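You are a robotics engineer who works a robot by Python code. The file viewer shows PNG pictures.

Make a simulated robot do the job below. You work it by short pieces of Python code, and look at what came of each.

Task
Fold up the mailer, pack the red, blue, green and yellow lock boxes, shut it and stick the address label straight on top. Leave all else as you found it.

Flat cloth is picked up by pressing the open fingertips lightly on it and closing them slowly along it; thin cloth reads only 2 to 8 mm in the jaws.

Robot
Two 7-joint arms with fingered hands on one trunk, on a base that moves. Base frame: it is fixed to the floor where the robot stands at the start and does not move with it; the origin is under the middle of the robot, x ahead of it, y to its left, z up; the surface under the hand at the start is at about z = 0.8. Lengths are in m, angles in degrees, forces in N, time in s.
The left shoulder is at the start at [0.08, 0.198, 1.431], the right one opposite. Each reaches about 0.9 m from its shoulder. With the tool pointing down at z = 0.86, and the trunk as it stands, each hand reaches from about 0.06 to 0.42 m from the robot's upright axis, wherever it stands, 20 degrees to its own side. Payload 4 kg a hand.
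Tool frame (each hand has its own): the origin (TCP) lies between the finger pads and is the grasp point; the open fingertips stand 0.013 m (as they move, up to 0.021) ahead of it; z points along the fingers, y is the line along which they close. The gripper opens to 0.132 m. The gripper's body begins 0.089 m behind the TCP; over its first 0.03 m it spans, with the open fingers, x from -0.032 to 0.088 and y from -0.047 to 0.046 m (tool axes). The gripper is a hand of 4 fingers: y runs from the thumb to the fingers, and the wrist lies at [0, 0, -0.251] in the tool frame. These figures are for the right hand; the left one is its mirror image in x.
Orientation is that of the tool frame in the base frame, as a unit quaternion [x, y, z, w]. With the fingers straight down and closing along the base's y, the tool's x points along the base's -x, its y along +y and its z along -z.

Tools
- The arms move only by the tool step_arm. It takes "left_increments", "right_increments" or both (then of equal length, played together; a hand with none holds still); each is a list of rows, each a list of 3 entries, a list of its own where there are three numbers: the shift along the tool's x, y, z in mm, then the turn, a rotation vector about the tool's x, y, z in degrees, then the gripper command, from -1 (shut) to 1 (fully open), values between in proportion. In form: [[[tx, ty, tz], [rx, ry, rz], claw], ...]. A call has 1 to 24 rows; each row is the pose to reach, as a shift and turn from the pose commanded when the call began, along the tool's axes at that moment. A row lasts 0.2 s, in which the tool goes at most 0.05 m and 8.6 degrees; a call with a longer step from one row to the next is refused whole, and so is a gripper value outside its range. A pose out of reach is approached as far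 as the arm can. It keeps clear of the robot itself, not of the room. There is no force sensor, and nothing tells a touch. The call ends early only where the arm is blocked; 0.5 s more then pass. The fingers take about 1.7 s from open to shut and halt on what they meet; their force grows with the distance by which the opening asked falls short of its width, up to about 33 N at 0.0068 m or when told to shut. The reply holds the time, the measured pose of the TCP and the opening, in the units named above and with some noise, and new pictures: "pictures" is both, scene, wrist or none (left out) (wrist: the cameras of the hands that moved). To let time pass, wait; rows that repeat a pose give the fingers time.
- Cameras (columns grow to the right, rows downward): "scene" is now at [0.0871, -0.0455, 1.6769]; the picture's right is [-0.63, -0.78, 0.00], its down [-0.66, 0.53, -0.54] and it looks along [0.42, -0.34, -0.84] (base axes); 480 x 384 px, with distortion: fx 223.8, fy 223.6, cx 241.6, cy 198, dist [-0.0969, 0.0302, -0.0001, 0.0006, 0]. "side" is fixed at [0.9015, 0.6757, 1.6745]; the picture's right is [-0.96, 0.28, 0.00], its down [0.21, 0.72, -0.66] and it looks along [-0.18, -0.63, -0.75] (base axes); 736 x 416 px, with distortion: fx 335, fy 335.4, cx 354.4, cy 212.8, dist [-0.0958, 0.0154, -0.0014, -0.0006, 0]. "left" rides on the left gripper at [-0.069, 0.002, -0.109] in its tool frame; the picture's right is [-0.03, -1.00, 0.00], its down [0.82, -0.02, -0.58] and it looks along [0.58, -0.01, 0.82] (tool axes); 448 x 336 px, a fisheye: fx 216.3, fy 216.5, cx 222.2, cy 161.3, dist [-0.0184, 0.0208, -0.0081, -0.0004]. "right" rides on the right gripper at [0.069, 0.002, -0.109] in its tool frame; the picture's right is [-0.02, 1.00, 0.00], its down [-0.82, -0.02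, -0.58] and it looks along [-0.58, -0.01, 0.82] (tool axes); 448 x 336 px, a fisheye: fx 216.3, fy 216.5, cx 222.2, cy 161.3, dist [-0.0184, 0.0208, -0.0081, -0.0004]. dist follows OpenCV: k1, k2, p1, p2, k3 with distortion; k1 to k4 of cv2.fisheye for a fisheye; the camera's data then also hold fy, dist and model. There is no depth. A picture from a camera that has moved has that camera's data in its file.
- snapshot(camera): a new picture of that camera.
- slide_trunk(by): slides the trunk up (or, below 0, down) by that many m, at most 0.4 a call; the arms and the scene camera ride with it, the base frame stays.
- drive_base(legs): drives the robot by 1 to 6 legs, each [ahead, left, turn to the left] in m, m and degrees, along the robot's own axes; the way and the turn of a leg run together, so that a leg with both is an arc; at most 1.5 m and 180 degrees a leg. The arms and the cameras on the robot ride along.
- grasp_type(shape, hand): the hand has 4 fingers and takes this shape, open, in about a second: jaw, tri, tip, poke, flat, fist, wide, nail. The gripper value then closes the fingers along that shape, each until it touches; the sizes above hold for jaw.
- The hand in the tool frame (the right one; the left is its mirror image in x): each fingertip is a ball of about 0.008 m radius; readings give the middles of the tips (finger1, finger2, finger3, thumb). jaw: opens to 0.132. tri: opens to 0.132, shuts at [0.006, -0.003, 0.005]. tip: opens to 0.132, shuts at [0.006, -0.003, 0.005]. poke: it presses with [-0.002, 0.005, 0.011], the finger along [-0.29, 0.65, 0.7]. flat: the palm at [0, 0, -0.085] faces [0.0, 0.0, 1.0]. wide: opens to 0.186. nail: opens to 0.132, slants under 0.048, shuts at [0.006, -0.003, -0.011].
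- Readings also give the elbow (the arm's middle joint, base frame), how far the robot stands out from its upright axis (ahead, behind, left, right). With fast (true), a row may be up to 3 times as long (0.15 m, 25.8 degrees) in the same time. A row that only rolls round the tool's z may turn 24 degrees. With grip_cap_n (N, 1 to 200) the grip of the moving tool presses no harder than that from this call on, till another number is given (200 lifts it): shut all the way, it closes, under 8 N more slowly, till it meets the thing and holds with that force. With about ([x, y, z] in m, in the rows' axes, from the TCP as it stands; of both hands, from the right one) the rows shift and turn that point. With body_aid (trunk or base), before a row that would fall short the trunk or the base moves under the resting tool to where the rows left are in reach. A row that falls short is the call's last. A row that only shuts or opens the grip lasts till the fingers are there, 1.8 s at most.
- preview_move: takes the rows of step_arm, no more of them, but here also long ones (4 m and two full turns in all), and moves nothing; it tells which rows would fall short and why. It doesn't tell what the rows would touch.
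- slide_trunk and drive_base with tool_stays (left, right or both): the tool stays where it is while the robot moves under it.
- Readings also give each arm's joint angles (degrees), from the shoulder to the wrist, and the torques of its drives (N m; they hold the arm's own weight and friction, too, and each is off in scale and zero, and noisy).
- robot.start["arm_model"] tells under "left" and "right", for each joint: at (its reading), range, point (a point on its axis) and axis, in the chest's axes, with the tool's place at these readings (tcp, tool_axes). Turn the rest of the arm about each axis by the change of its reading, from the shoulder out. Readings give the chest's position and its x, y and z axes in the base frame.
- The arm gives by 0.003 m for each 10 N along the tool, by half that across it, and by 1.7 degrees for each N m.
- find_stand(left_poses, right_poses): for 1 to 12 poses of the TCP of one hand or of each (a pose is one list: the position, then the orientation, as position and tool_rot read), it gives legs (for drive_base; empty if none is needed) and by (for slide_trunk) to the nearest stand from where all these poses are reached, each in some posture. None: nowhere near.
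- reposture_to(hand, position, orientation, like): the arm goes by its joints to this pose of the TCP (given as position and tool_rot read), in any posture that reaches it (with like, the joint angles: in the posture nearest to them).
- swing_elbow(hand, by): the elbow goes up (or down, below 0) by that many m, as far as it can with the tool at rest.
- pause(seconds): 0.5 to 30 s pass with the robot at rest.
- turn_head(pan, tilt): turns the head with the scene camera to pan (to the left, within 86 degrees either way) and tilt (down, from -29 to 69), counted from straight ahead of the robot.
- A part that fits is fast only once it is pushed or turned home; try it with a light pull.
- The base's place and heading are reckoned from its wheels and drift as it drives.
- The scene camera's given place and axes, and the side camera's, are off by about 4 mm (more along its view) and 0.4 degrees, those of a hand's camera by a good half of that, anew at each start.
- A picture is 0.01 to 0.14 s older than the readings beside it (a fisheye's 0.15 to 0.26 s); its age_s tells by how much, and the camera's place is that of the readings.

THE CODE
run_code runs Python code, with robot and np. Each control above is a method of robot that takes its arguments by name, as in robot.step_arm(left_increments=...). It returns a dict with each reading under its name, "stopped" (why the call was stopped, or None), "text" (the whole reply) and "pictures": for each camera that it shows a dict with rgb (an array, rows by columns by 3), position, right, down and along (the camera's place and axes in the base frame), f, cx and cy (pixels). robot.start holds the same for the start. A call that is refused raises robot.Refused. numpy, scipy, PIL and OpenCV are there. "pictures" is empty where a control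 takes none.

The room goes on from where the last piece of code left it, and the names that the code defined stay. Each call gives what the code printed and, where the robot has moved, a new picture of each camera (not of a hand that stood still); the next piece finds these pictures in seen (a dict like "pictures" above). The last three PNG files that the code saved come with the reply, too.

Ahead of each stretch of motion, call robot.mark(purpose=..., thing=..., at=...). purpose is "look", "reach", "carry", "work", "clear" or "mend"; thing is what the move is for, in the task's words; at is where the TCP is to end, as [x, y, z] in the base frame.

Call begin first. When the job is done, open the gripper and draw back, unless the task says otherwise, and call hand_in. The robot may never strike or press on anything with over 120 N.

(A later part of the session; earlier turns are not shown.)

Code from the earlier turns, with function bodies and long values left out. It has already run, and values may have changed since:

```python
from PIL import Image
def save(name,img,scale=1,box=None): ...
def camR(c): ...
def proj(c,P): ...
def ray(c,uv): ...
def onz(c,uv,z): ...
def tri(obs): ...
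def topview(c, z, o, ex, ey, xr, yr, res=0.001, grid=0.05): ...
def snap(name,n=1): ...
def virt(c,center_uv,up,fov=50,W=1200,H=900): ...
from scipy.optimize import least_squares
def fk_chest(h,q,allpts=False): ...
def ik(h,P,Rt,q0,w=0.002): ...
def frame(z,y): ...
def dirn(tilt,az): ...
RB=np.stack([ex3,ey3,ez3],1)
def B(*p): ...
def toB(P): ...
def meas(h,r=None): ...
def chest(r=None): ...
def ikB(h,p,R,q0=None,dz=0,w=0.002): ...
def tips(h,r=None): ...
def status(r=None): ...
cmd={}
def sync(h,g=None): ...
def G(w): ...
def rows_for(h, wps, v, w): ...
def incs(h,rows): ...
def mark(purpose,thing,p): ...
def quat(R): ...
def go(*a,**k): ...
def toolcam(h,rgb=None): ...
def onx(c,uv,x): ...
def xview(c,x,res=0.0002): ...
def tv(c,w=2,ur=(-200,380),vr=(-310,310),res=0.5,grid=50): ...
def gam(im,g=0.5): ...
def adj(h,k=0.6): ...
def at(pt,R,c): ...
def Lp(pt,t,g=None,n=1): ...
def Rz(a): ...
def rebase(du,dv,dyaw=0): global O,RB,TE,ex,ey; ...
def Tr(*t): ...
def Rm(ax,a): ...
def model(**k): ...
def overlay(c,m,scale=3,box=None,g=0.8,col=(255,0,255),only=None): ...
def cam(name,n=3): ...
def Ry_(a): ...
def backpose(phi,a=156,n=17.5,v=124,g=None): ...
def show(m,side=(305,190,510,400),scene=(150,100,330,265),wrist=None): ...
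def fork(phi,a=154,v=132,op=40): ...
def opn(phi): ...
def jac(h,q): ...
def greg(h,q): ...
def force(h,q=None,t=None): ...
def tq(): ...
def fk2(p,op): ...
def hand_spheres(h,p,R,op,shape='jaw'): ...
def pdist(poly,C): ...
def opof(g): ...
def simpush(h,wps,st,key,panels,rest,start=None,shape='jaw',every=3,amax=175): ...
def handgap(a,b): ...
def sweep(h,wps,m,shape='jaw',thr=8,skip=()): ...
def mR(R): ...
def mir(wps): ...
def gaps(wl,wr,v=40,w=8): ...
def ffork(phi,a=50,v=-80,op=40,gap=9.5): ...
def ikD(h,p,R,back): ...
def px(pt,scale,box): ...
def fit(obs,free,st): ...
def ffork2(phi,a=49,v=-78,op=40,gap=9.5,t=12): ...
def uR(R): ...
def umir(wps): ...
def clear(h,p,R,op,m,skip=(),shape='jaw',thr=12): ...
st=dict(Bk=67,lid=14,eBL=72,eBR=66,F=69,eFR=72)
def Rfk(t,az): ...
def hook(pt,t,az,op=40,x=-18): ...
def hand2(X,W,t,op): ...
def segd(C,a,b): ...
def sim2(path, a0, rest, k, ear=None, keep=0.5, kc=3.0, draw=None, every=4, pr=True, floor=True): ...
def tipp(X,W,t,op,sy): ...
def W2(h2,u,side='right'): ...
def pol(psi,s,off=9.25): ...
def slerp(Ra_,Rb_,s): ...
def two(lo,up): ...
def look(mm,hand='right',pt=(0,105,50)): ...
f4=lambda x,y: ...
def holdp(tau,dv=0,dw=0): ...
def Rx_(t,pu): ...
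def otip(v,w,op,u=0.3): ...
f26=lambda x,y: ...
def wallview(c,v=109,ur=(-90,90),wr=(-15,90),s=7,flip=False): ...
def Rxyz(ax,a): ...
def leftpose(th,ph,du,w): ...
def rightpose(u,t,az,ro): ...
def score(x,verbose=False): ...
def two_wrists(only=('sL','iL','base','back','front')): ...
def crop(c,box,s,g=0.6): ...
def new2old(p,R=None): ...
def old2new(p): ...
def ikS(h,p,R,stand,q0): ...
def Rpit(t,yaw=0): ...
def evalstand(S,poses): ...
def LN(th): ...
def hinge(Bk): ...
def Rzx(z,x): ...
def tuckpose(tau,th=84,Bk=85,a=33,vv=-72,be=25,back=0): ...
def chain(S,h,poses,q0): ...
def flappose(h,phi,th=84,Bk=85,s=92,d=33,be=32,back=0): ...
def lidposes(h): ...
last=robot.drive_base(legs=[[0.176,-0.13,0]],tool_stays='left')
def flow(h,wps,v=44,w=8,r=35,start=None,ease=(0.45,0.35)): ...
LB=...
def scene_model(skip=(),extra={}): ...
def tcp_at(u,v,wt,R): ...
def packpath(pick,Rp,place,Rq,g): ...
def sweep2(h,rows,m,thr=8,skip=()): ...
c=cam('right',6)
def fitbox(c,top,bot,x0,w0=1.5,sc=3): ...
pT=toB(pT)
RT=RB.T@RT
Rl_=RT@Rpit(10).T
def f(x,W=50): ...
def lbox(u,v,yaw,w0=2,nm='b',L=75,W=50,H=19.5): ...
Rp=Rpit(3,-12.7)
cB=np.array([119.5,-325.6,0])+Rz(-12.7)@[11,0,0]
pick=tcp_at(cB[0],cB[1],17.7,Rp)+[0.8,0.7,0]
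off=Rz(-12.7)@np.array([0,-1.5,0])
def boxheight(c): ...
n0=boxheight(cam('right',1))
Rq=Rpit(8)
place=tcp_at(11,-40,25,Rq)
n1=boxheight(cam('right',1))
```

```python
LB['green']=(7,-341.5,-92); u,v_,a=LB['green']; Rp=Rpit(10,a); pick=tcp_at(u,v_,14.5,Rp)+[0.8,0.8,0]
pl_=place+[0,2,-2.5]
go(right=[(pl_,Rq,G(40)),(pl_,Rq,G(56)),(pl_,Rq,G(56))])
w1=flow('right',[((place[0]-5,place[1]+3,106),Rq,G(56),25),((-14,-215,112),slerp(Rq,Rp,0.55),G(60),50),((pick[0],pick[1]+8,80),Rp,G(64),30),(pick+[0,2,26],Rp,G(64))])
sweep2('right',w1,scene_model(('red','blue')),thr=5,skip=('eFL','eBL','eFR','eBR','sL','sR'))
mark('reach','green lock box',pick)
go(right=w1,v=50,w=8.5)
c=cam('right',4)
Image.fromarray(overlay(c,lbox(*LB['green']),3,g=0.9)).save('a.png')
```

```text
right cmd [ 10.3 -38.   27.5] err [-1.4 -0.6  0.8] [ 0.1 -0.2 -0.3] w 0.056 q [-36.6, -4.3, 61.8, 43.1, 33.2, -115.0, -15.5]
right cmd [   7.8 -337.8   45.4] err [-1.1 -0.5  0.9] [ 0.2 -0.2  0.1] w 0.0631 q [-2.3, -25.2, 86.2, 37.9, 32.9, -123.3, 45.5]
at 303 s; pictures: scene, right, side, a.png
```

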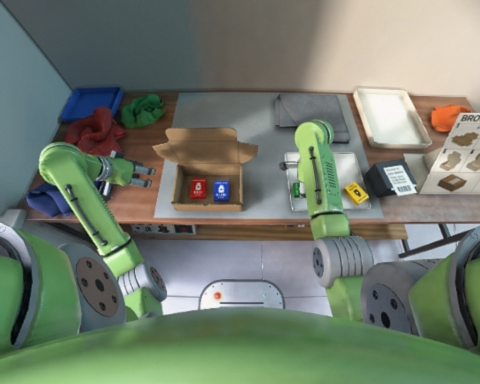

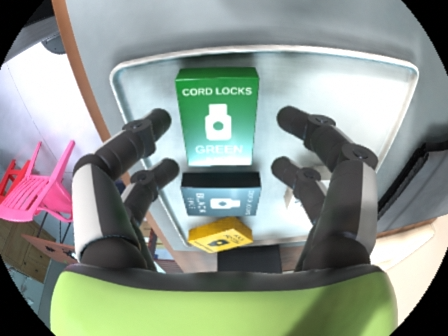

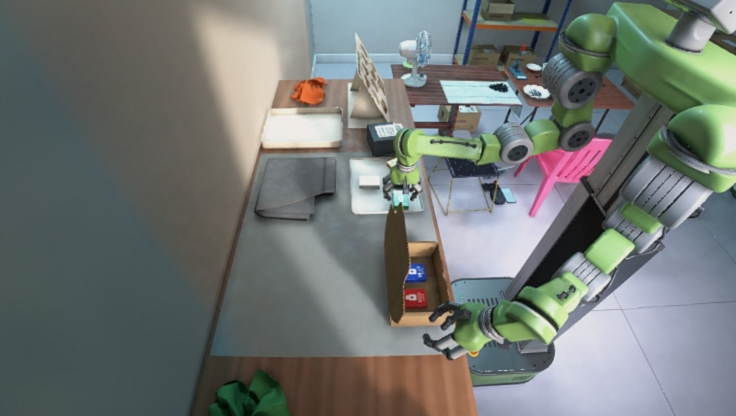

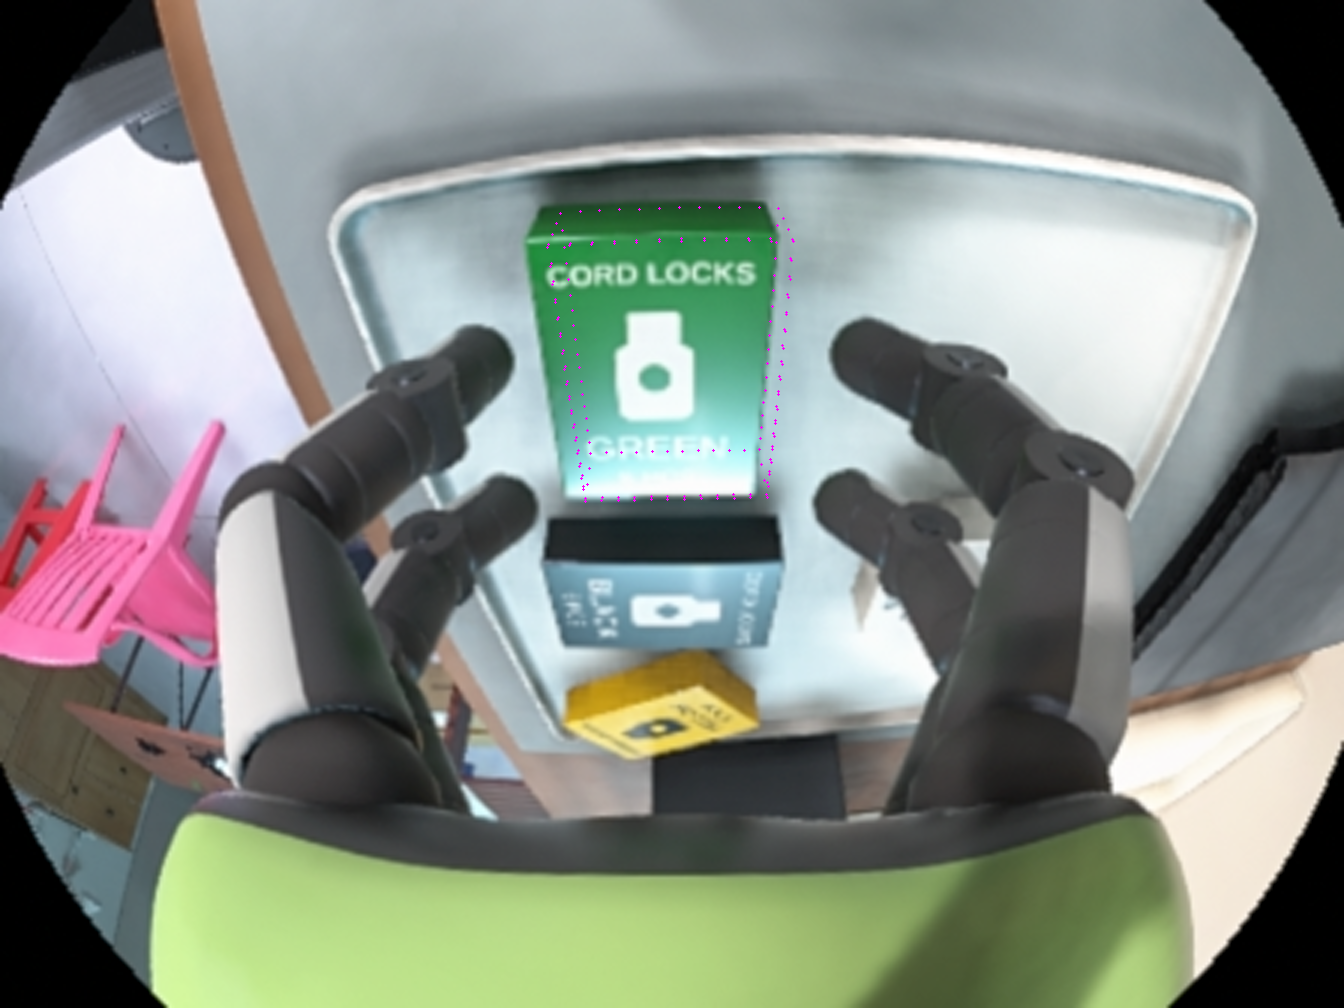

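```python
cg=c
def fittop(c,pts,x0,wt=21.5,sc=3):
    def f(x):
        u,v,a=x; cs=np.array([[-37.5,-25],[-37.5,25],[37.5,25],[37.5,-25]])@Rz(a)[:2,:2].T+[u,v]
        return (proj(c,B(np.c_[cs,np.full(4,wt)]))-((np.array(pts)+0.5)/sc-0.5)).ravel()
    r=least_squares(f,x0); print(r.x.round(1),np.abs(r.fun).max().round(2)); return r.x
u,v_,a=fittop(c,[(527,240),(778,232),(755,497),(566,499)],LB['green'])
Rp=Rpit(10,a); pick=tcp_at(u,v_,14,Rp)+[0.8,0.6,0]
go(right=[(pick+[0,1,12],Rp,G(62)),(pick+[0,0,3],Rp,G(60)),(pick,Rp,G(58)),(pick,Rp,G(40))],v=50,grip_cap_n=10)
print(tips('right').round(1))
if last['right_grip_width']>0.044:
    Rq=Rxyz('x',2)@Rpit(10); place=tcp_at(10,44,36.5,Rq)
    w2=flow('right',[((pick[0]-2,pick[1]+8,92),slerp(Rp,Rq,0.08),G(40),40),((-10,-195,120),slerp(Rp,Rq,0.75),G(40),60),((place[0]-3,place[1],114),Rq,G(40),22),(place,Rq,G(40))])
    sweep2('right',[(p,R,G(48)) for p,R,g in w2],scene_model(('red','blue','green')),thr=5,skip=('eFL','eBL','eFR','eBR','sL','sR'))
    mark('carry','green lock box',place)
    go(right=w2,v=50,w=8.5)
    print(tips('right').round(1),force('right'))
    c=cam('right',4); Image.fromarray(tv(c,22.5,ur=(-80,80),vr=(-110,110),res=0.2,grid=20)).save('a.png')
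```

```text
[   3.2 -339.7  -92.4] 1.17
right cmd [   4.  -338.3   18.9] err [ 1.2 -0.8  3.1] [ 0.2 -0.1 -0. ] w 0.0481 q [-2.0, -25.0, 82.8, 38.2, 30.6, -119.1, 43.8]
[[  37.6 -324.5   14.2]
 [  37.3 -359.    19.3]
 [ -28.9 -356.4   20.2]
 [ -26.6 -319.7   12.2]]
right [ 9. 44. 41.] {'iL': (3, 'f+1+1_1')}
right cmd [ 9.1 43.8 41.4] err [-1.2 -0.1 -0.1] [-0.2  0.1 -0. ] w 0.0476 q [-44.1, 6.7, 60.8, 29.9, 28.6, -107.5, -11.6]
[[-9.  74.8 34.3]
 [26.4 74.7 41.1]
 [26.6 12.4 38.7]
 [-9.8 13.7 31.7]] (array([ 0.2, -0.3, -1.6]), array([ 0.06,  0.03, -0.03]))
at 309 s; pictures: scene, right, side, a.png
```

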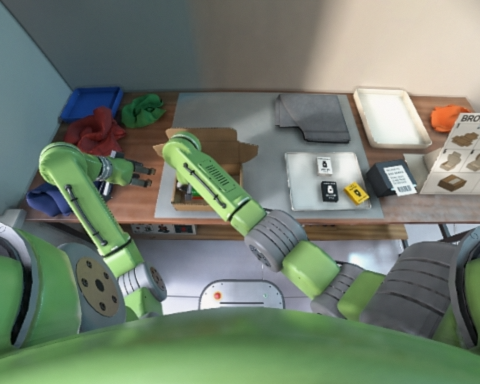

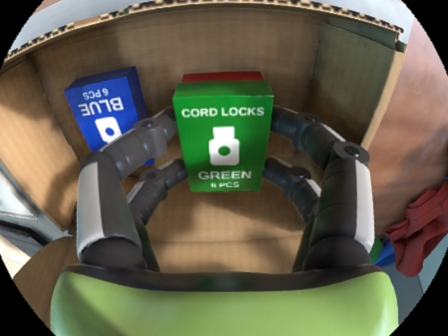

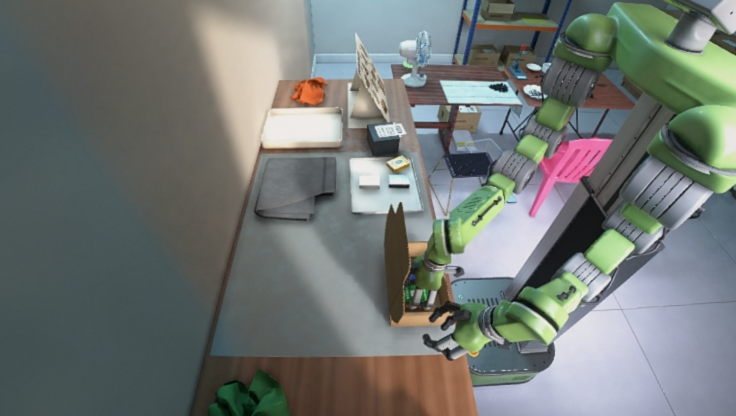

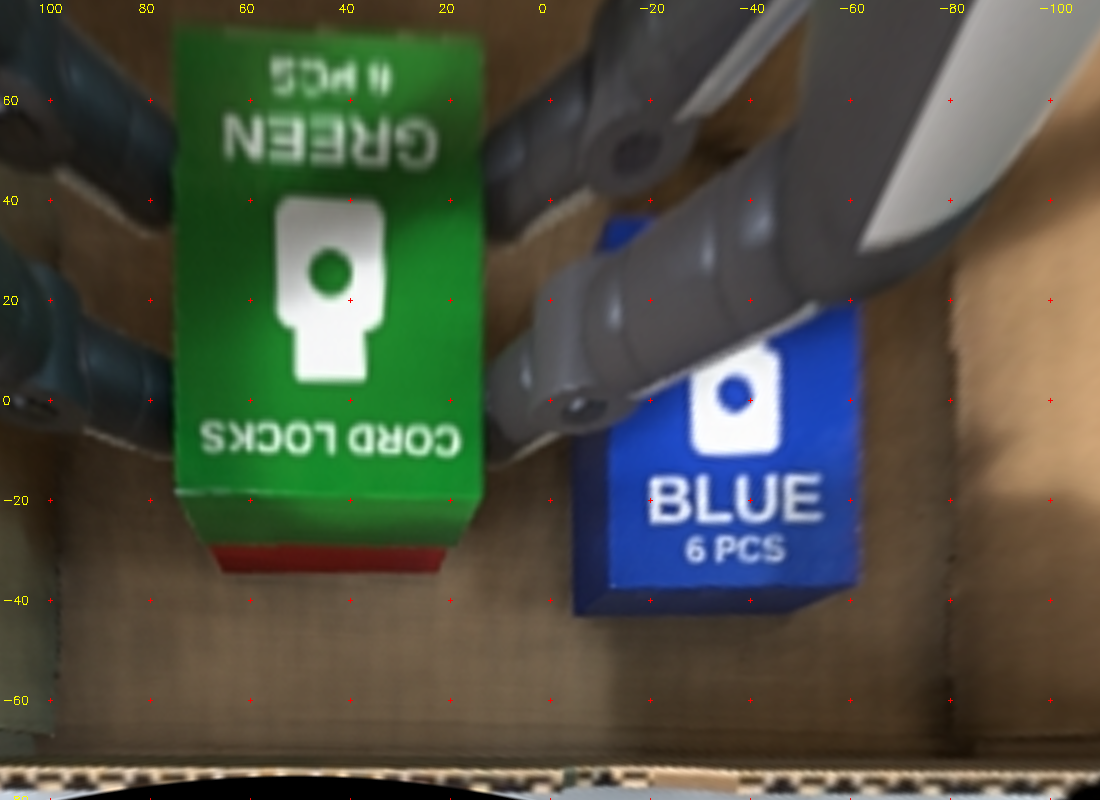

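```python
LB['yellow']=(-4,-529.6,34); u,v_,a=LB['yellow']; Rp=Rpit(10,a); cY=np.array([u,v_,0])+Rz(a)@[10,0,0]; pick=tcp_at(cY[0],cY[1],15,Rp)
pl_=place+[0,-1,-0.5]
w1=[(pl_,Rq,G(57))]*2
w1+=flow('right',[((place[0]-4,place[1]-3,108),Rq,G(57),25),((-6,-205,112),Rpit(10,5),G(60),60),((pick[0]-8,pick[1]+25,95),Rp,G(62),35),(pick+[-2,2,38],Rp,G(62))],start=w1[-1])
sweep2('right',w1,scene_model(('red','blue','green')),thr=4,skip=('eFL','eBL','eFR','eBR','sL','sR'))
mark('reach','yellow lock box',pick)
go(right=w1,v=50,w=8.5)
c=cam('right',6); cy=c
Image.fromarray(overlay(c,lbox(*LB['yellow']),3,g=0.9)).save('a.png')
Image.fromarray(tv(c,11,ur=(-90,130),vr=(-680,-450),res=0.22,grid=20)).save('b.png')
```

```text
right [ 9. 43. 41.] {'iL': (2, 'f+1+1_1')}
right [ 9. 43. 41.] {'iL': (2, 'f+1+1_1')}
right [ 9. 43. 50.] {'iL': (4, 'f+1+1_1')}
right [  -0. -515.   70.] {'dispt': (4, 'f+1-1_1'), 'disp0': (3, 'f+1-1_1')}
right [   1. -519.   64.] {'dispt': (-2, 'f+1-1_1'), 'disp0': (-2, 'f+1-1_1')}
right [   2. -522.   58.] {'dispt': (-7, 'f+1-1_1'), 'disp0': (-7, 'f+1-1_1')}
right cmd [   1.6 -522.5   57.9] err [-0.8 -1.1  1.4] [ 0.  -0.1  0. ] w 0.0609 q [33.7, -10.5, 63.6, 54.8, 57.1, -130.7, -107.5]
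at 313 s; pictures: scene, right, side, a.png, b.png
```

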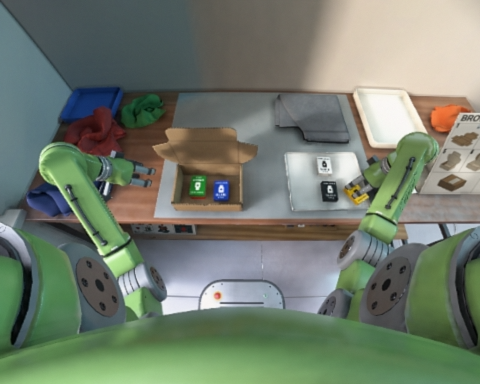

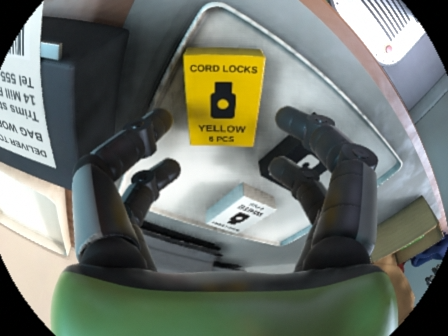

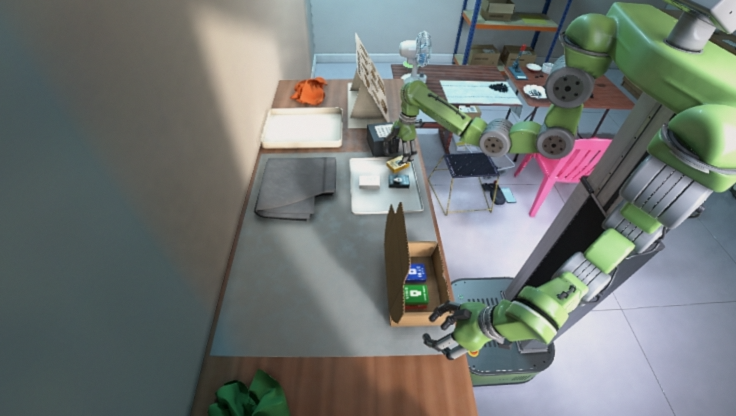

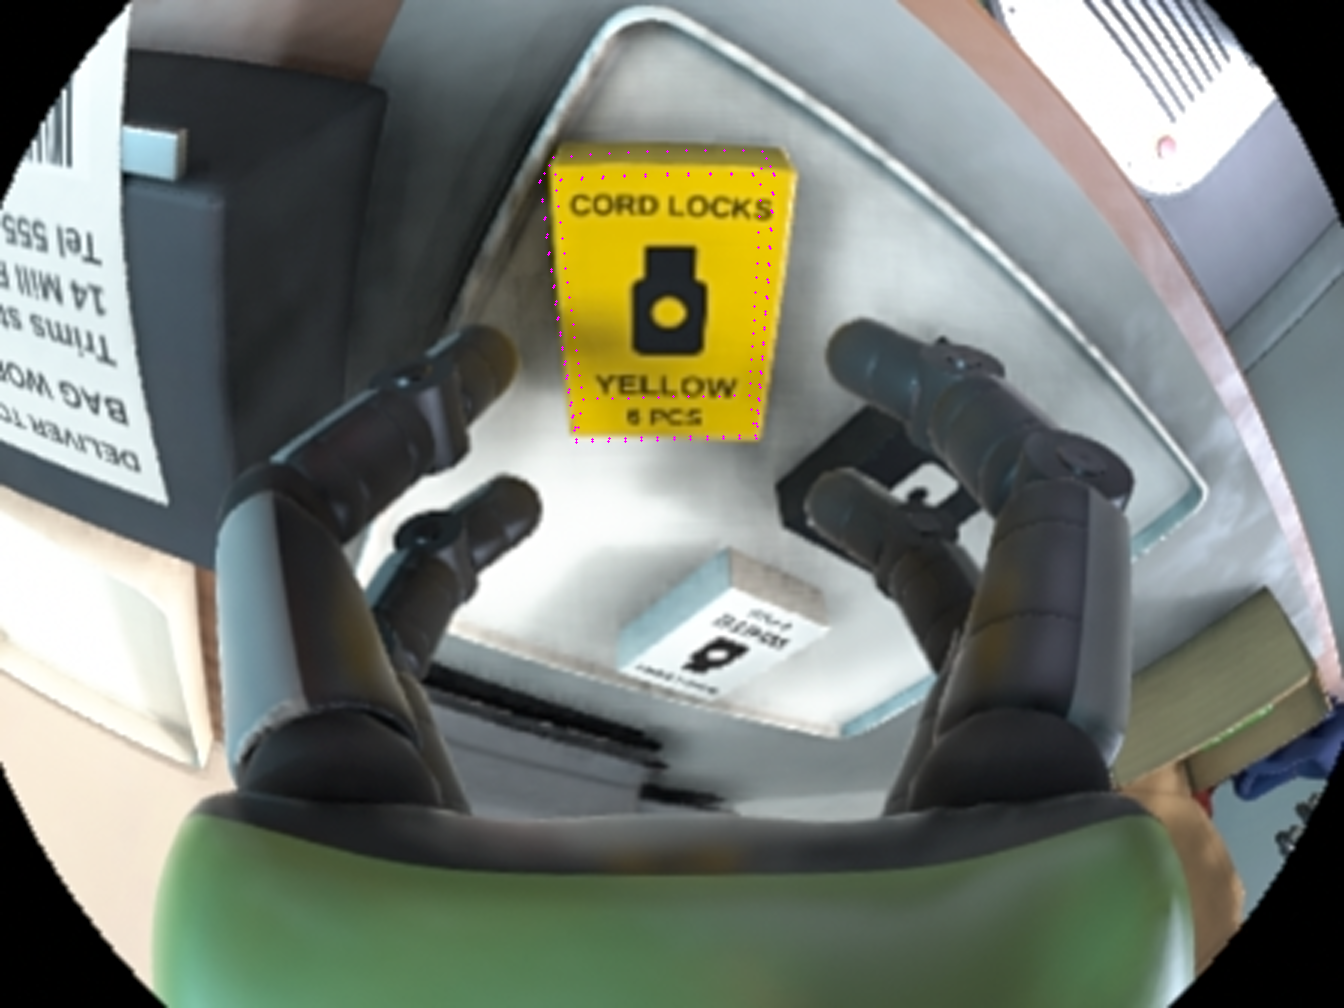

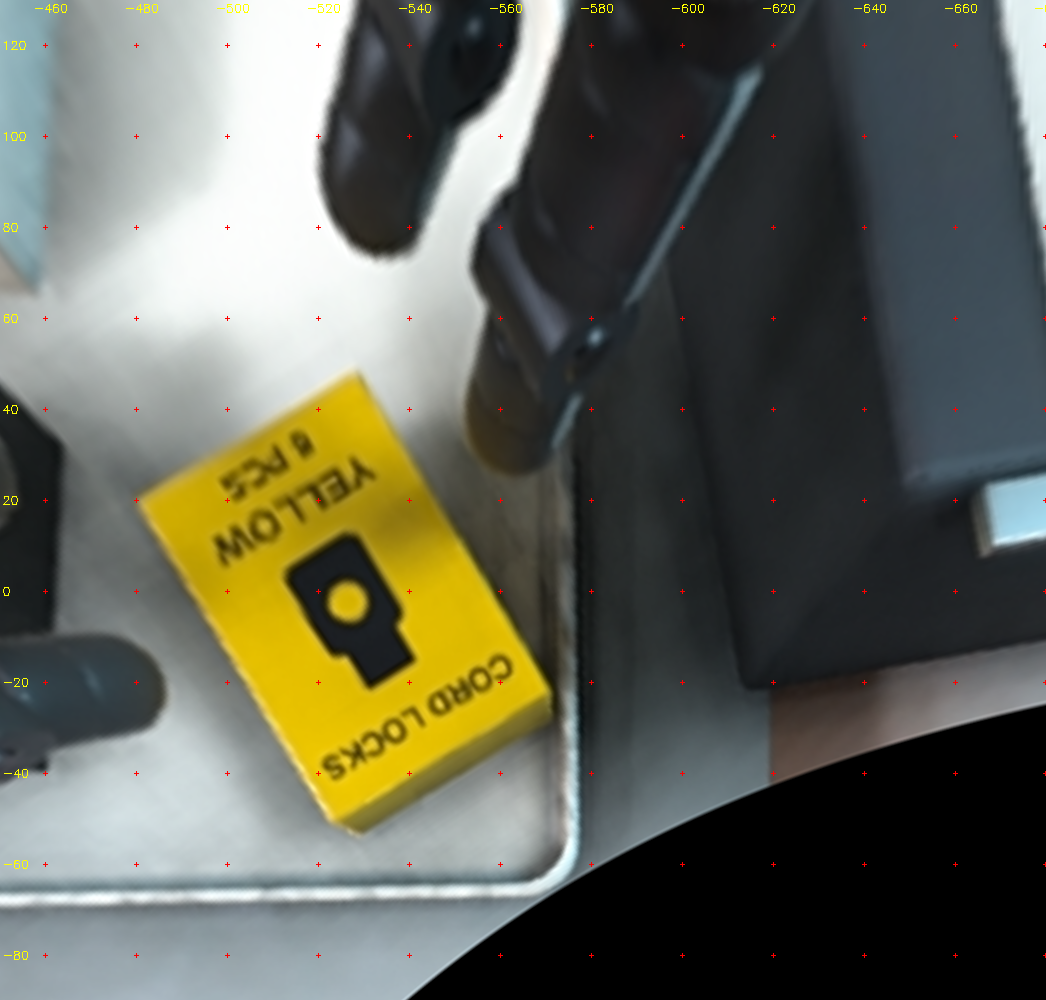

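```python
print(force('right'))
u,v_,a=fittop(c,[(549,165),(797,170),(761,440),(570,436)],LB['yellow'])
Rp=Rpit(10,a); cY=np.array([u,v_,0])+Rz(a)@[9,0,0]; pick=tcp_at(cY[0],cY[1],14.5,Rp)+[0.5,0.8,-1]
C,r,n=hand_spheres('right',pick,Rp,60); face=-615+(C[:,0]+18)*0.22; print('to dispenser',(C[:,1]-r-face)[C[:,2]<100].min().round(1))
go(right=[(pick+[-1,1,22],Rp,G(61)),(pick+[0,0,6],Rp,G(59)),(pick,Rp,G(57)),(pick,Rp,G(40))],v=50,grip_cap_n=10)
print(tips('right').round(1),force('right'))
if last['right_grip_width']>0.044:
    wt=tips('right')[:,2].mean()
    Rq=Rpit(10); place=tcp_at(10,-37,wt+20.5,Rq)
    w2=flow('right',[((pick[0]-3,pick[1]+10,88),Rp,G(40),35),((-8,-205,120),slerp(Rp,Rq,0.95),G(40),60),((place[0]-3,place[1],114),Rq,G(40),22),(place,Rq,G(40))])
    sweep2('right',[(p,R,G(48)) for p,R,g in w2],model(**st),thr=4,skip=('eFL','eBL','eFR','eBR','sL','sR'))
    mark('carry','yellow lock box',place)
    go(right=w2,v=50,w=8.5)
    print(tips('right').round(1),force('right'))
```

```text
(array([-1.1, -0.5,  0.5]), array([ 0.1 , -0.2 , -0.03]))
[  -6.8 -529.2   31.2] 1.98
to dispenser 13.7
right cmd [   0.6 -524.2   18.4] err [-0.7 -2.2  3.1] [-0.  0. -0.] w 0.0482 q [33.8, -9.4, 57.5, 55.4, 51.8, -123.1, -110.4]
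[[ -31.9 -506.3   13.2]
 [  -1.4 -488.6   19.2]
 [  31.8 -543.7   20.2]
 [   1.9 -563.3   13.9]] (array([-0.2, -1.6,  3. ]), array([ 0.06, -0.01,  0.03]))
right cmd [  9.1 -37.   42. ] err [-1.6  0.1 -0.9] [-0.1  0.  -0.2] w 0.047 q [-37.6, -7.6, 69.9, 38.0, 30.7, -112.8, -15.9]
[[ -9.5  -4.7  33. ]
 [ 26.4  -5.8  39. ]
 [ 26.7 -68.4  39.2]
 [-10.4 -67.1  33.8]] (array([-0.7,  0.1, -0.4]), array([-0.06, -0.04, -0.04]))
at 318 s; pictures: scene, right, side
```

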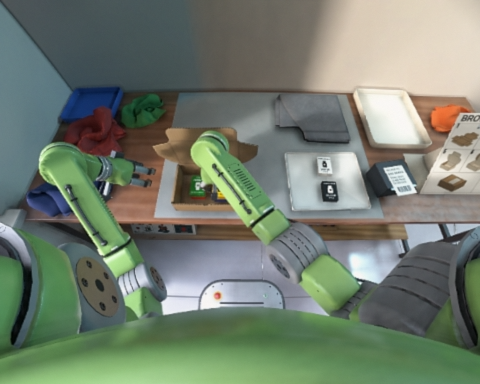

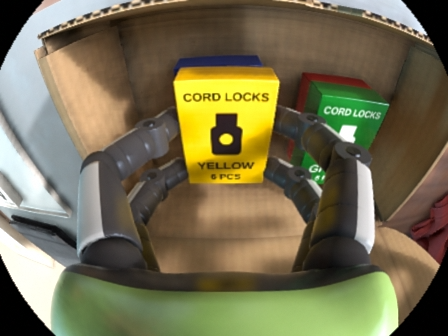

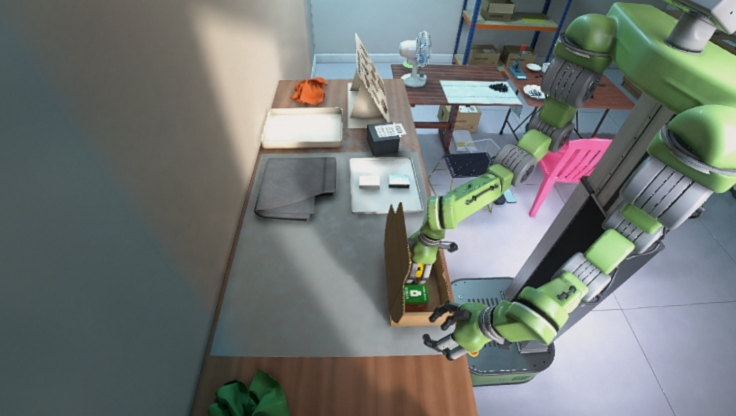

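```python
STK={**lbox(9.5,44,0,2.75,'L',H=39),**lbox(0,-37,0,2.75,'R',H=39)}
Mv=np.diag([1,-1,1.]); Mx=np.diag([-1,1,1.])
def mirror(p,R): return Mv@p,Mv@R@Mx
def tuckL(tau,**k): return mirror(*tuckpose(tau,**k))
def holdpose(t,yaw,u,v,dw=0):
    R=Rpit(t,yaw); return np.array([u,v,42+7.5+dw])-R@np.array([18,0,5.]),R
def mk(**k): return {**model(**{**st,**k}),**STK}
for t,yaw in ((30,45),(35,45),(40,45),(35,30),(35,60),(40,65)):
    p,R=holdpose(t,yaw,-5,-35)
    res={}
    for tau in (0,40,80,100,120):
        for k,x in clear('right',p,R,0,mk(tuck=tau),skip=('Rt','R0','R1','R2','R3','eFR','eBR'),thr=25).items():
            if k not in res or x[0]<res[k][0]: res[k]=x
    print(t,yaw,res,min(handgap((*tuckL(tau),3),(p,R,0))[0] for tau in (0,40,80,115)),ikB('right',p,R)[0].round(0))
S=(*toB(chest()[0]),0)
chain(S,'left',[('park',*cmd['left'][:2]),('pre',*tuckL(0,back=55))]+[('t%d'%t,*tuckL(t)) for t in (0,40,80,115)]+[('out',*tuckL(115,back=50)),('flap',*flappose('left',0,be=38,back=50))],last['left_joint angles'])
for tau in (0,60,100,110,120): print(tau,clear('left',*tuckL(tau),3,mk(tuck=tau),skip=('tuck',),thr=12))
c=cam('side',6); Image.fromarray(overlay(c,model(**st),7,(370,185,480,335))).save('a.png')
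c2=cam('left',6); Image.fromarray(overlay(c2,model(**st),3,g=0.7)).save('b.png')
```

```text
30 45 {'iR': (23, 'f+1-1_2'), 'tuck': (5, 'body')} 92 [-32. -25.  65.  67.  34. -93. -75.]
35 45 {'front': (22, 'f+1+1_2'), 'iR': (20, 'f+1-1_2'), 'tuck': (12, 'body')} 97 [-31. -29.  63.  72.  33. -86. -79.]
40 45 {'front': (17, 'cam'), 'sR': (17, 'cam'), 'iR': (17, 'f+1-1_2'), 'tuck': (19, 'body')} 102 [-31. -32.  60.  77.  32. -79. -83.]
35 30 {'iR': (20, 'f+1-1_2'), 'tuck': (20, 'stub')} 89 [-37. -31.  65.  71.  20. -84. -58.]
35 60 {'front': (22, 'f+1+1_2'), 'iR': (23, 'f+1-1_2'), 'tuck': (0, 'body')} 105 [-26. -25.  61.  71.  47. -92. -96.]
40 65 {'front': (20, 'f+1+1_2'), 'sR': (22, 'cam'), 'iR': (21, 'f+1-1_2'), 'tuck': (4, 'body')} 110 [ -23.  -25.   58.   73.   53.  -90. -105.]
(np.float64(-471.4964749514773), np.float64(-112.37797432013835), np.float64(484.0), 0) left
   park [32, -27, 61, 92, 79, -136, -82]
   pre [31, 15, 81, 2, 140, -164, 62] FAIL 1577
   t0 [26, 6, 80, 14, 132, -154, 57]
   t40 [31, -17, 76, 45, 127, -135, 13]
   t80 [34, -21, 63, 55, 132, -124, -37]
   t115 [33, -10, 47, 47, 147, -128, -76]
   out [40, -6, 45, 43, 155, -140, -69]
   flap [29, 10, 73, 27, 115, -164, -119]
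0 {'lid': (10, 'f+1-1_0')}
60 {'lid': (10, 'f+1-1_0')}
100 {'lid': (6, 'f+1-1_0'), 'fL': (11, 'f+1-1_1')}
110 {'lid': (3, 'f+1-1_0'), 'fL': (5, 'f+1-1_1')}
120 {'lid': (-2, 'f+1-1_1'), 'fL': (-1, 'f+1-1_1')}
at 318 s; pictures: a.png, b.png
```

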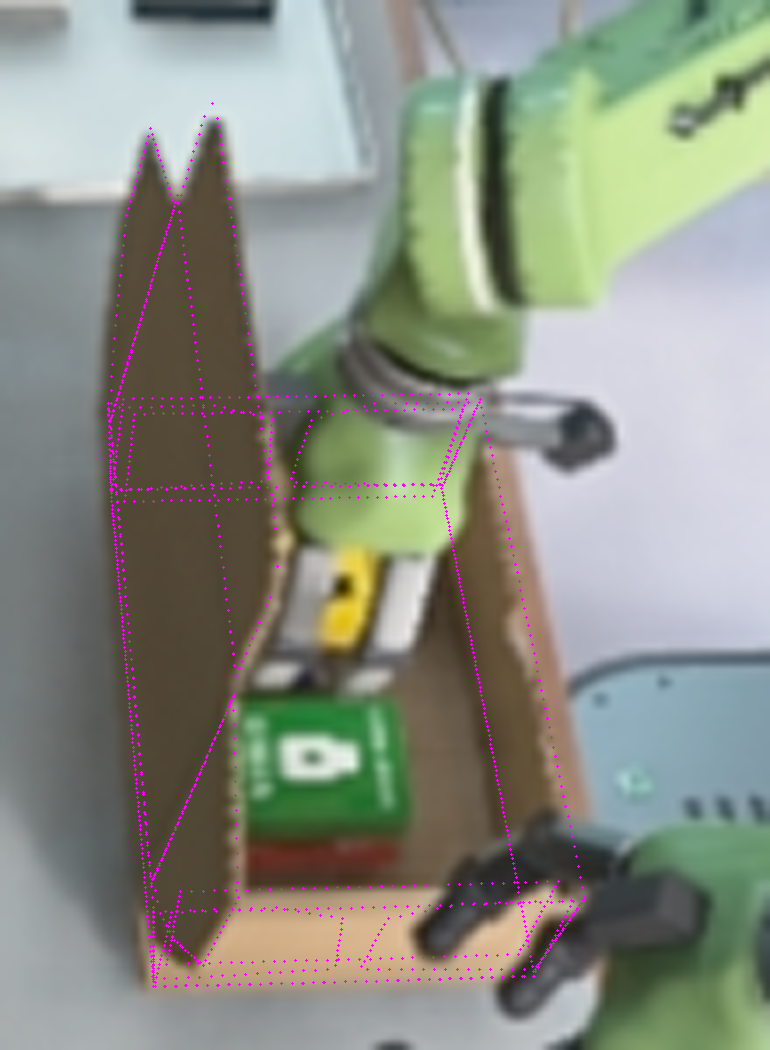

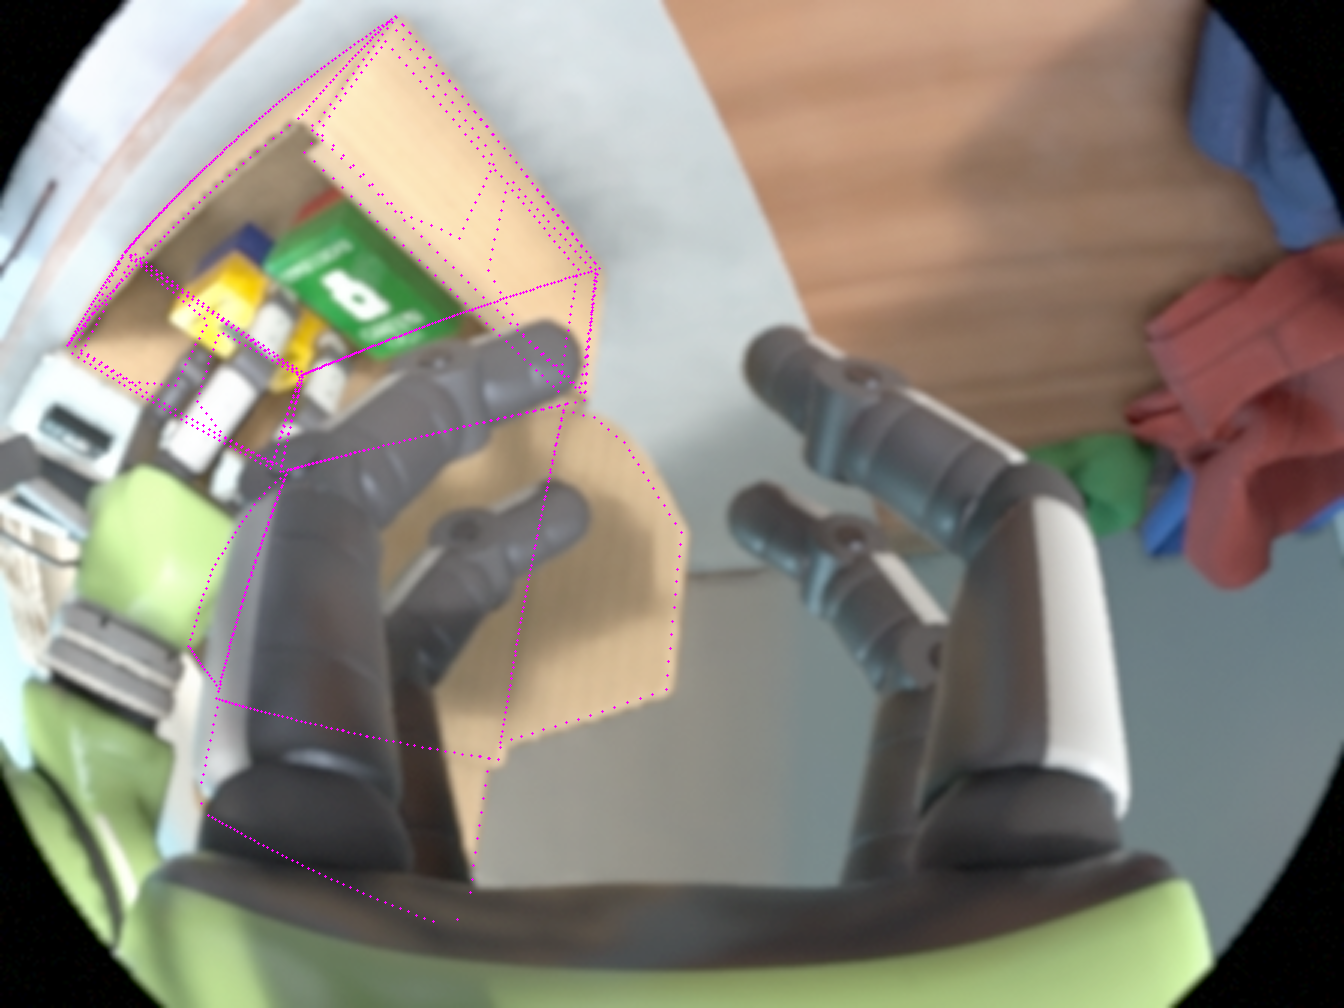

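```python
def vblock(th,tau,Bk=88,a=40,sb=12,vv=20,cs=1):
    L,N=LN(th); t=np.radians(tau); A=np.cos(t)*L+np.sin(t)*N; To=np.sin(t)*L-np.cos(t)*N; K=hinge(Bk)+145*L+[0,vv,0]
    lo=K+a*A+9*To; up=K-sb*L-9*N; y=(up-lo); op=np.linalg.norm(y)-16; y/=np.linalg.norm(y)
    z=np.array([y[2],0,-y[0]]); R=np.c_[np.cross(cs*y,z),cs*y,z]
    return (lo+up)/2-5*z,R,op
def strip(u=0,t=45,yaw=-80,dw=0):
    p,R=mirror(np.zeros(3),Rpit(t,-yaw)); return np.array([u,114,71+8+dw])-R@np.array([-18,0,5.]),R
def allposes(h):
    if h=='left': P=[('park',*cmd['left'][:2]),('pre',*tuckL(0,back=55))]+[('t%d'%t,*tuckL(t)) for t in (0,60,112)]+[('out',*tuckL(112,back=50))]
    else: P=[('now',*cmd['right'][:2]),('hold',*holdpose(38,42,-5,-35))]
    P+=[('f%d'%f,*flappose(h,f,be=38)) for f in (0,50,95)]+[('low%d'%t,*flappose(h,95,t,90,be=38)) for t in (60,40)]
    if h=='left': P+=[('strip',*strip())]
    else: P+=[('v0',*vblock(40,55,cs=cs_)[:2]),('v1',*vblock(26,103,cs=cs_)[:2]),('v2',*vblock(12,95,cs=cs_)[:2])]
    return P
for S in [(-500,20,485,0),(-530,20,485,0)]:
    chain(S,'left',allposes('left'),last['left_joint angles'])
    for cs_ in (1,-1): chain(S,'right',allposes('right'),last['right_joint angles'])
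print(vblock(40,55),vblock(26,103))
```

```text
(-500, 20, 485, 0) left
   park [7, -28, 57, 98, 61, -125, -70]
   pre [16, 6, 90, 2, 115, -133, 44]
   t0 [10, 2, 88, 7, 109, -124, 40]
   t60 [13, -34, 87, 44, 109, -98, -30]
   t112 [13, -21, 61, 43, 133, -99, -94]
   out [21, -22, 61, 42, 137, -110, -89]
   f0 [9, 7, 54, 53, 97, -142, -120]
   f50 [1, -24, 56, 92, 58, -106, -92]
   f95 [-25, -26, 55, 95, 11, -101, -34]
   low60 [-35, -39, 36, 108, -30, -62, -22]
   low40 [-41, -33, 16, 102, -78, -52, 21]
   strip [9, -2, 30, 86, 97, -134, -113]
(-500, 20, 485, 0) right
   now [-20, -18, 73, 48, 34, -114, -33]
   hold [-8, -36, 63, 78, 46, -87, -98]
   f0 [14, 5, 65, 39, 95, -140, -128]
   f50 [9, -32, 71, 80, 61, -103, -102]
   f95 [-17, -39, 69, 88, 12, -92, -42]
   low60 [-26, -50, 46, 104, -27, -51, -30]
   low40 [-31, -38, 19, 103, -85, -40, 22]
   v0 [-28, -15, 93, 37, 62, -151, 90]
   v1 [-49, -45, 59, 95, -11, -89, 74]
   v2 [-55, -45, 51, 94, -27, -79, 84]
(-500, 20, 485, 0) right
   now [-20, -18, 73, 48, 34, -114, -33]
   hold [-8, -36, 63, 78, 46, -87, -98]
   f0 [14, 5, 65, 39, 95, -140, -128]
   f50 [9, -32, 71, 80, 61, -103, -102]
   f95 [-17, -39, 69, 88, 12, -92, -42]
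   low60 [-26, -50, 46, 104, -27, -51, -30]
   low40 [-31, -38, 19, 103, -85, -40, 22]
   v0 [-28, -15, 91, 39, 64, -153, -88]
   v1 [-49, -42, 56, 97, -11, -90, -106]
   v2 [-55, -43, 47, 96, -27, -79, -97]
(-530, 20, 485, 0) left
   park [6, -22, 56, 92, 60, -124, -71]
   pre [15, 16, 79, 2, 114, -131, 43]
   t0 [10, 12, 78, 6, 108, -123, 39]
   t60 [12, -24, 79, 43, 108, -97, -29]
   t112 [12, -12, 54, 42, 132, -98, -94]
   out [19, -13, 53, 41, 136, -108, -90]
   f0 [9, 16, 46, 51, 94, -139, -123]
   f50 [1, -15, 51, 88, 58, -106, -92]
   f95 [-23, -19, 50, 92, 12, -101, -36]
   low60 [-31, -32, 33, 106, -26, -60, -27]
   low40 [-36, -27, 13, 101, -78, -46, 17]
   strip [8, 6, 24, 83, 95, -132, -114]
(-530, 20, 485, 0) right
   now [-18, -10, 69, 42, 34, -112, -35]
   hold [-8, -29, 62, 72, 47, -87, -99]
   f0 [13, 15, 58, 35, 91, -136, -132]
   f50 [8, -24, 68, 74, 60, -102, -102]
   f95 [-16, -32, 68, 82, 13, -92, -44]
   low60 [-23, -45, 47, 99, -23, -50, -35]
   low40 [-26, -33, 17, 101, -85, -34, 18]
   v0 [-26, -6, 86, 35, 62, -151, 88]
   v1 [-45, -38, 56, 93, -9, -87, 69]
   v2 [-49, -39, 47, 93, -25, -75, 77]
(-530, 20, 485, 0) right
   now [-18, -10, 69, 42, 34, -112, -35]
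   hold [-8, -29, 62, 72, 47, -87, -99]
   f0 [13, 15, 58, 35, 91, -136, -132]
   f50 [8, -24, 68, 74, 60, -102, -102]
   f95 [-16, -32, 68, 82, 13, -92, -44]
   low60 [-23, -45, 47, 99, -23, -50, -35]
   low40 [-26, -33, 17, 101, -85, -34, 18]
   v0 [-26, -5, 82, 39, 66, -155, -88]
   v1 [-45, -34, 49, 98, -8, -89, -112]
   v2 [-49, -36, 41, 98, -24, -77, -103]
(array([-47.2553,  20.    , 166.9227]), array([[-0.    ,  0.9999,  0.015 ],
       [ 1.    ,  0.    ,  0.    ],
       [ 0.    ,  0.015 , -0.9999]]), np.float64(39.9503378869389)) (array([-58.8249,  20.    , 119.6247]), array([[-0.    ,  0.6327,  0.7744],
       [ 1.    ,  0.    ,  0.    ],
       [ 0.    ,  0.7744, -0.6327]]), np.float64(35.366325927328845))
at 318 s; pictures: none, as the robot has not moved
```

```python
ph,Rh=holdpose(38,42,-5,-35)
p0=cmd['right'][0].copy(); R0=cmd['right'][1].copy()
w1=[(p0,R0,G(57))]*2
w1+=flow('right',[(p0+[-2,0,32],R0,G(57),10),(ph+[0,0,20],slerp(R0,Rh,0.4),G(35),15),(ph+[0,0,14],Rh,-1)],start=w1[-1])
sweep2('right',w1,mk(),thr=5,skip=('eFL','eBL','eFR','eBR','sL','sR','R0','R1','R2','R3'))
go(right=w1,v=50,w=8.5,preview=True)
```

```text
right [  9. -37.  42.] {'Lt': (2, 'f+1+1_0'), 'L2': (2, 'f+1+1_0'), 'Rt': (2, 'f-1+1_0')}
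right [  9. -37.  42.] {'Lt': (2, 'f+1+1_0'), 'L2': (2, 'f+1+1_0'), 'Rt': (2, 'f-1+1_0')}
right [  9. -37.  51.] {'Rt': (3, 'f+1+1_0')}
11 rows; every row is in reach
right fingertips at the last pose, as now bent (base frame): [[0.571, 0.264, 0.864], [0.597, 0.276, 0.886], [0.625, 0.22, 0.886], [0.598, 0.208, 0.863]]
at 318 s; pictures: scene, side
```

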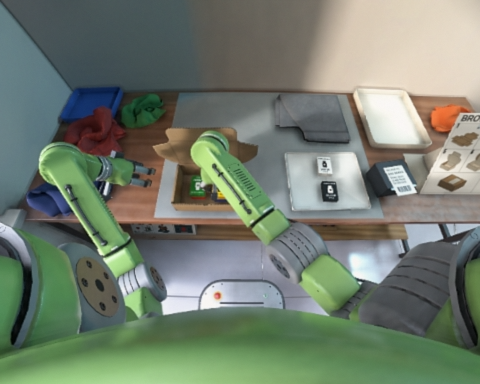

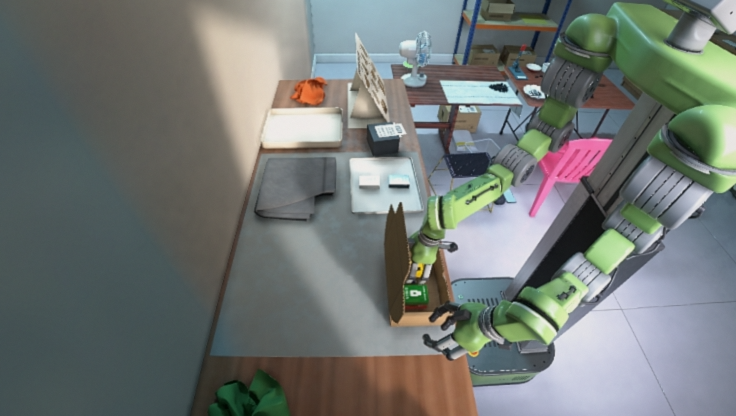

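```python
mark('clear','yellow lock box',ph+[0,0,14])
go(right=w1,v=50,w=8.5,grip_cap_n=20)
labS=cam('scene',8); labD=cam('side',8)
print(tips('right').round(1))
mark('reach','mailer lid tuck',tuckL(0)[0])
last=robot.drive_base(legs=[[-0.045,0.132,0]],tool_stays='both'); print(last['stopped'])
sync('left'); sync('right'); status(); print(toB(chest()[0]))
show(model(**st),side=(370,185,500,345),scene=(170,95,320,225),wrist='right')
```

```text
right cmd [  3.3 -27.6  78.5] err [-1.4  0.4  1.3] [-0.1  0.1  0.1] w 0.0 q [-32.6, -33.4, 66.6, 73.7, 29.6, -82.2, -76.0]
[[-12.8 -27.9  65.2]
 [ 10.3  -9.6  86. ]
 [ 22.3 -24.   86.9]
 [ -1.8 -39.7  64.2]]
None
t 325.8 stopped None chest z 1.2838
left p [ -6.4 193.9 148.4] z [ 0.454 -0.247 -0.856] y [-0.422 -0.906  0.037] w 0.0275 jaw q [7.1, -24.9, 57.9, 93.6, 61.4, -124.3, -70.8] tq [-0.2, 8.02, 11.38, 6.2, 0.19, 0.38, 0.07]
right p [  4.7 -27.7  80.4] z [ 0.457  0.409 -0.79 ] y [-0.668  0.744 -0.001] w 0.0 jaw q [-8.4, -34.4, 66.8, 74.6, 46.8, -89.2, -96.9] tq [-0.39, 6.09, 11.39, 6.53, 0.23, 0.59, 0.05]
[-515.1269   17.9275  483.8   ]
at 326 s; pictures: scene, right, side, a.png, b.png, c.png
```

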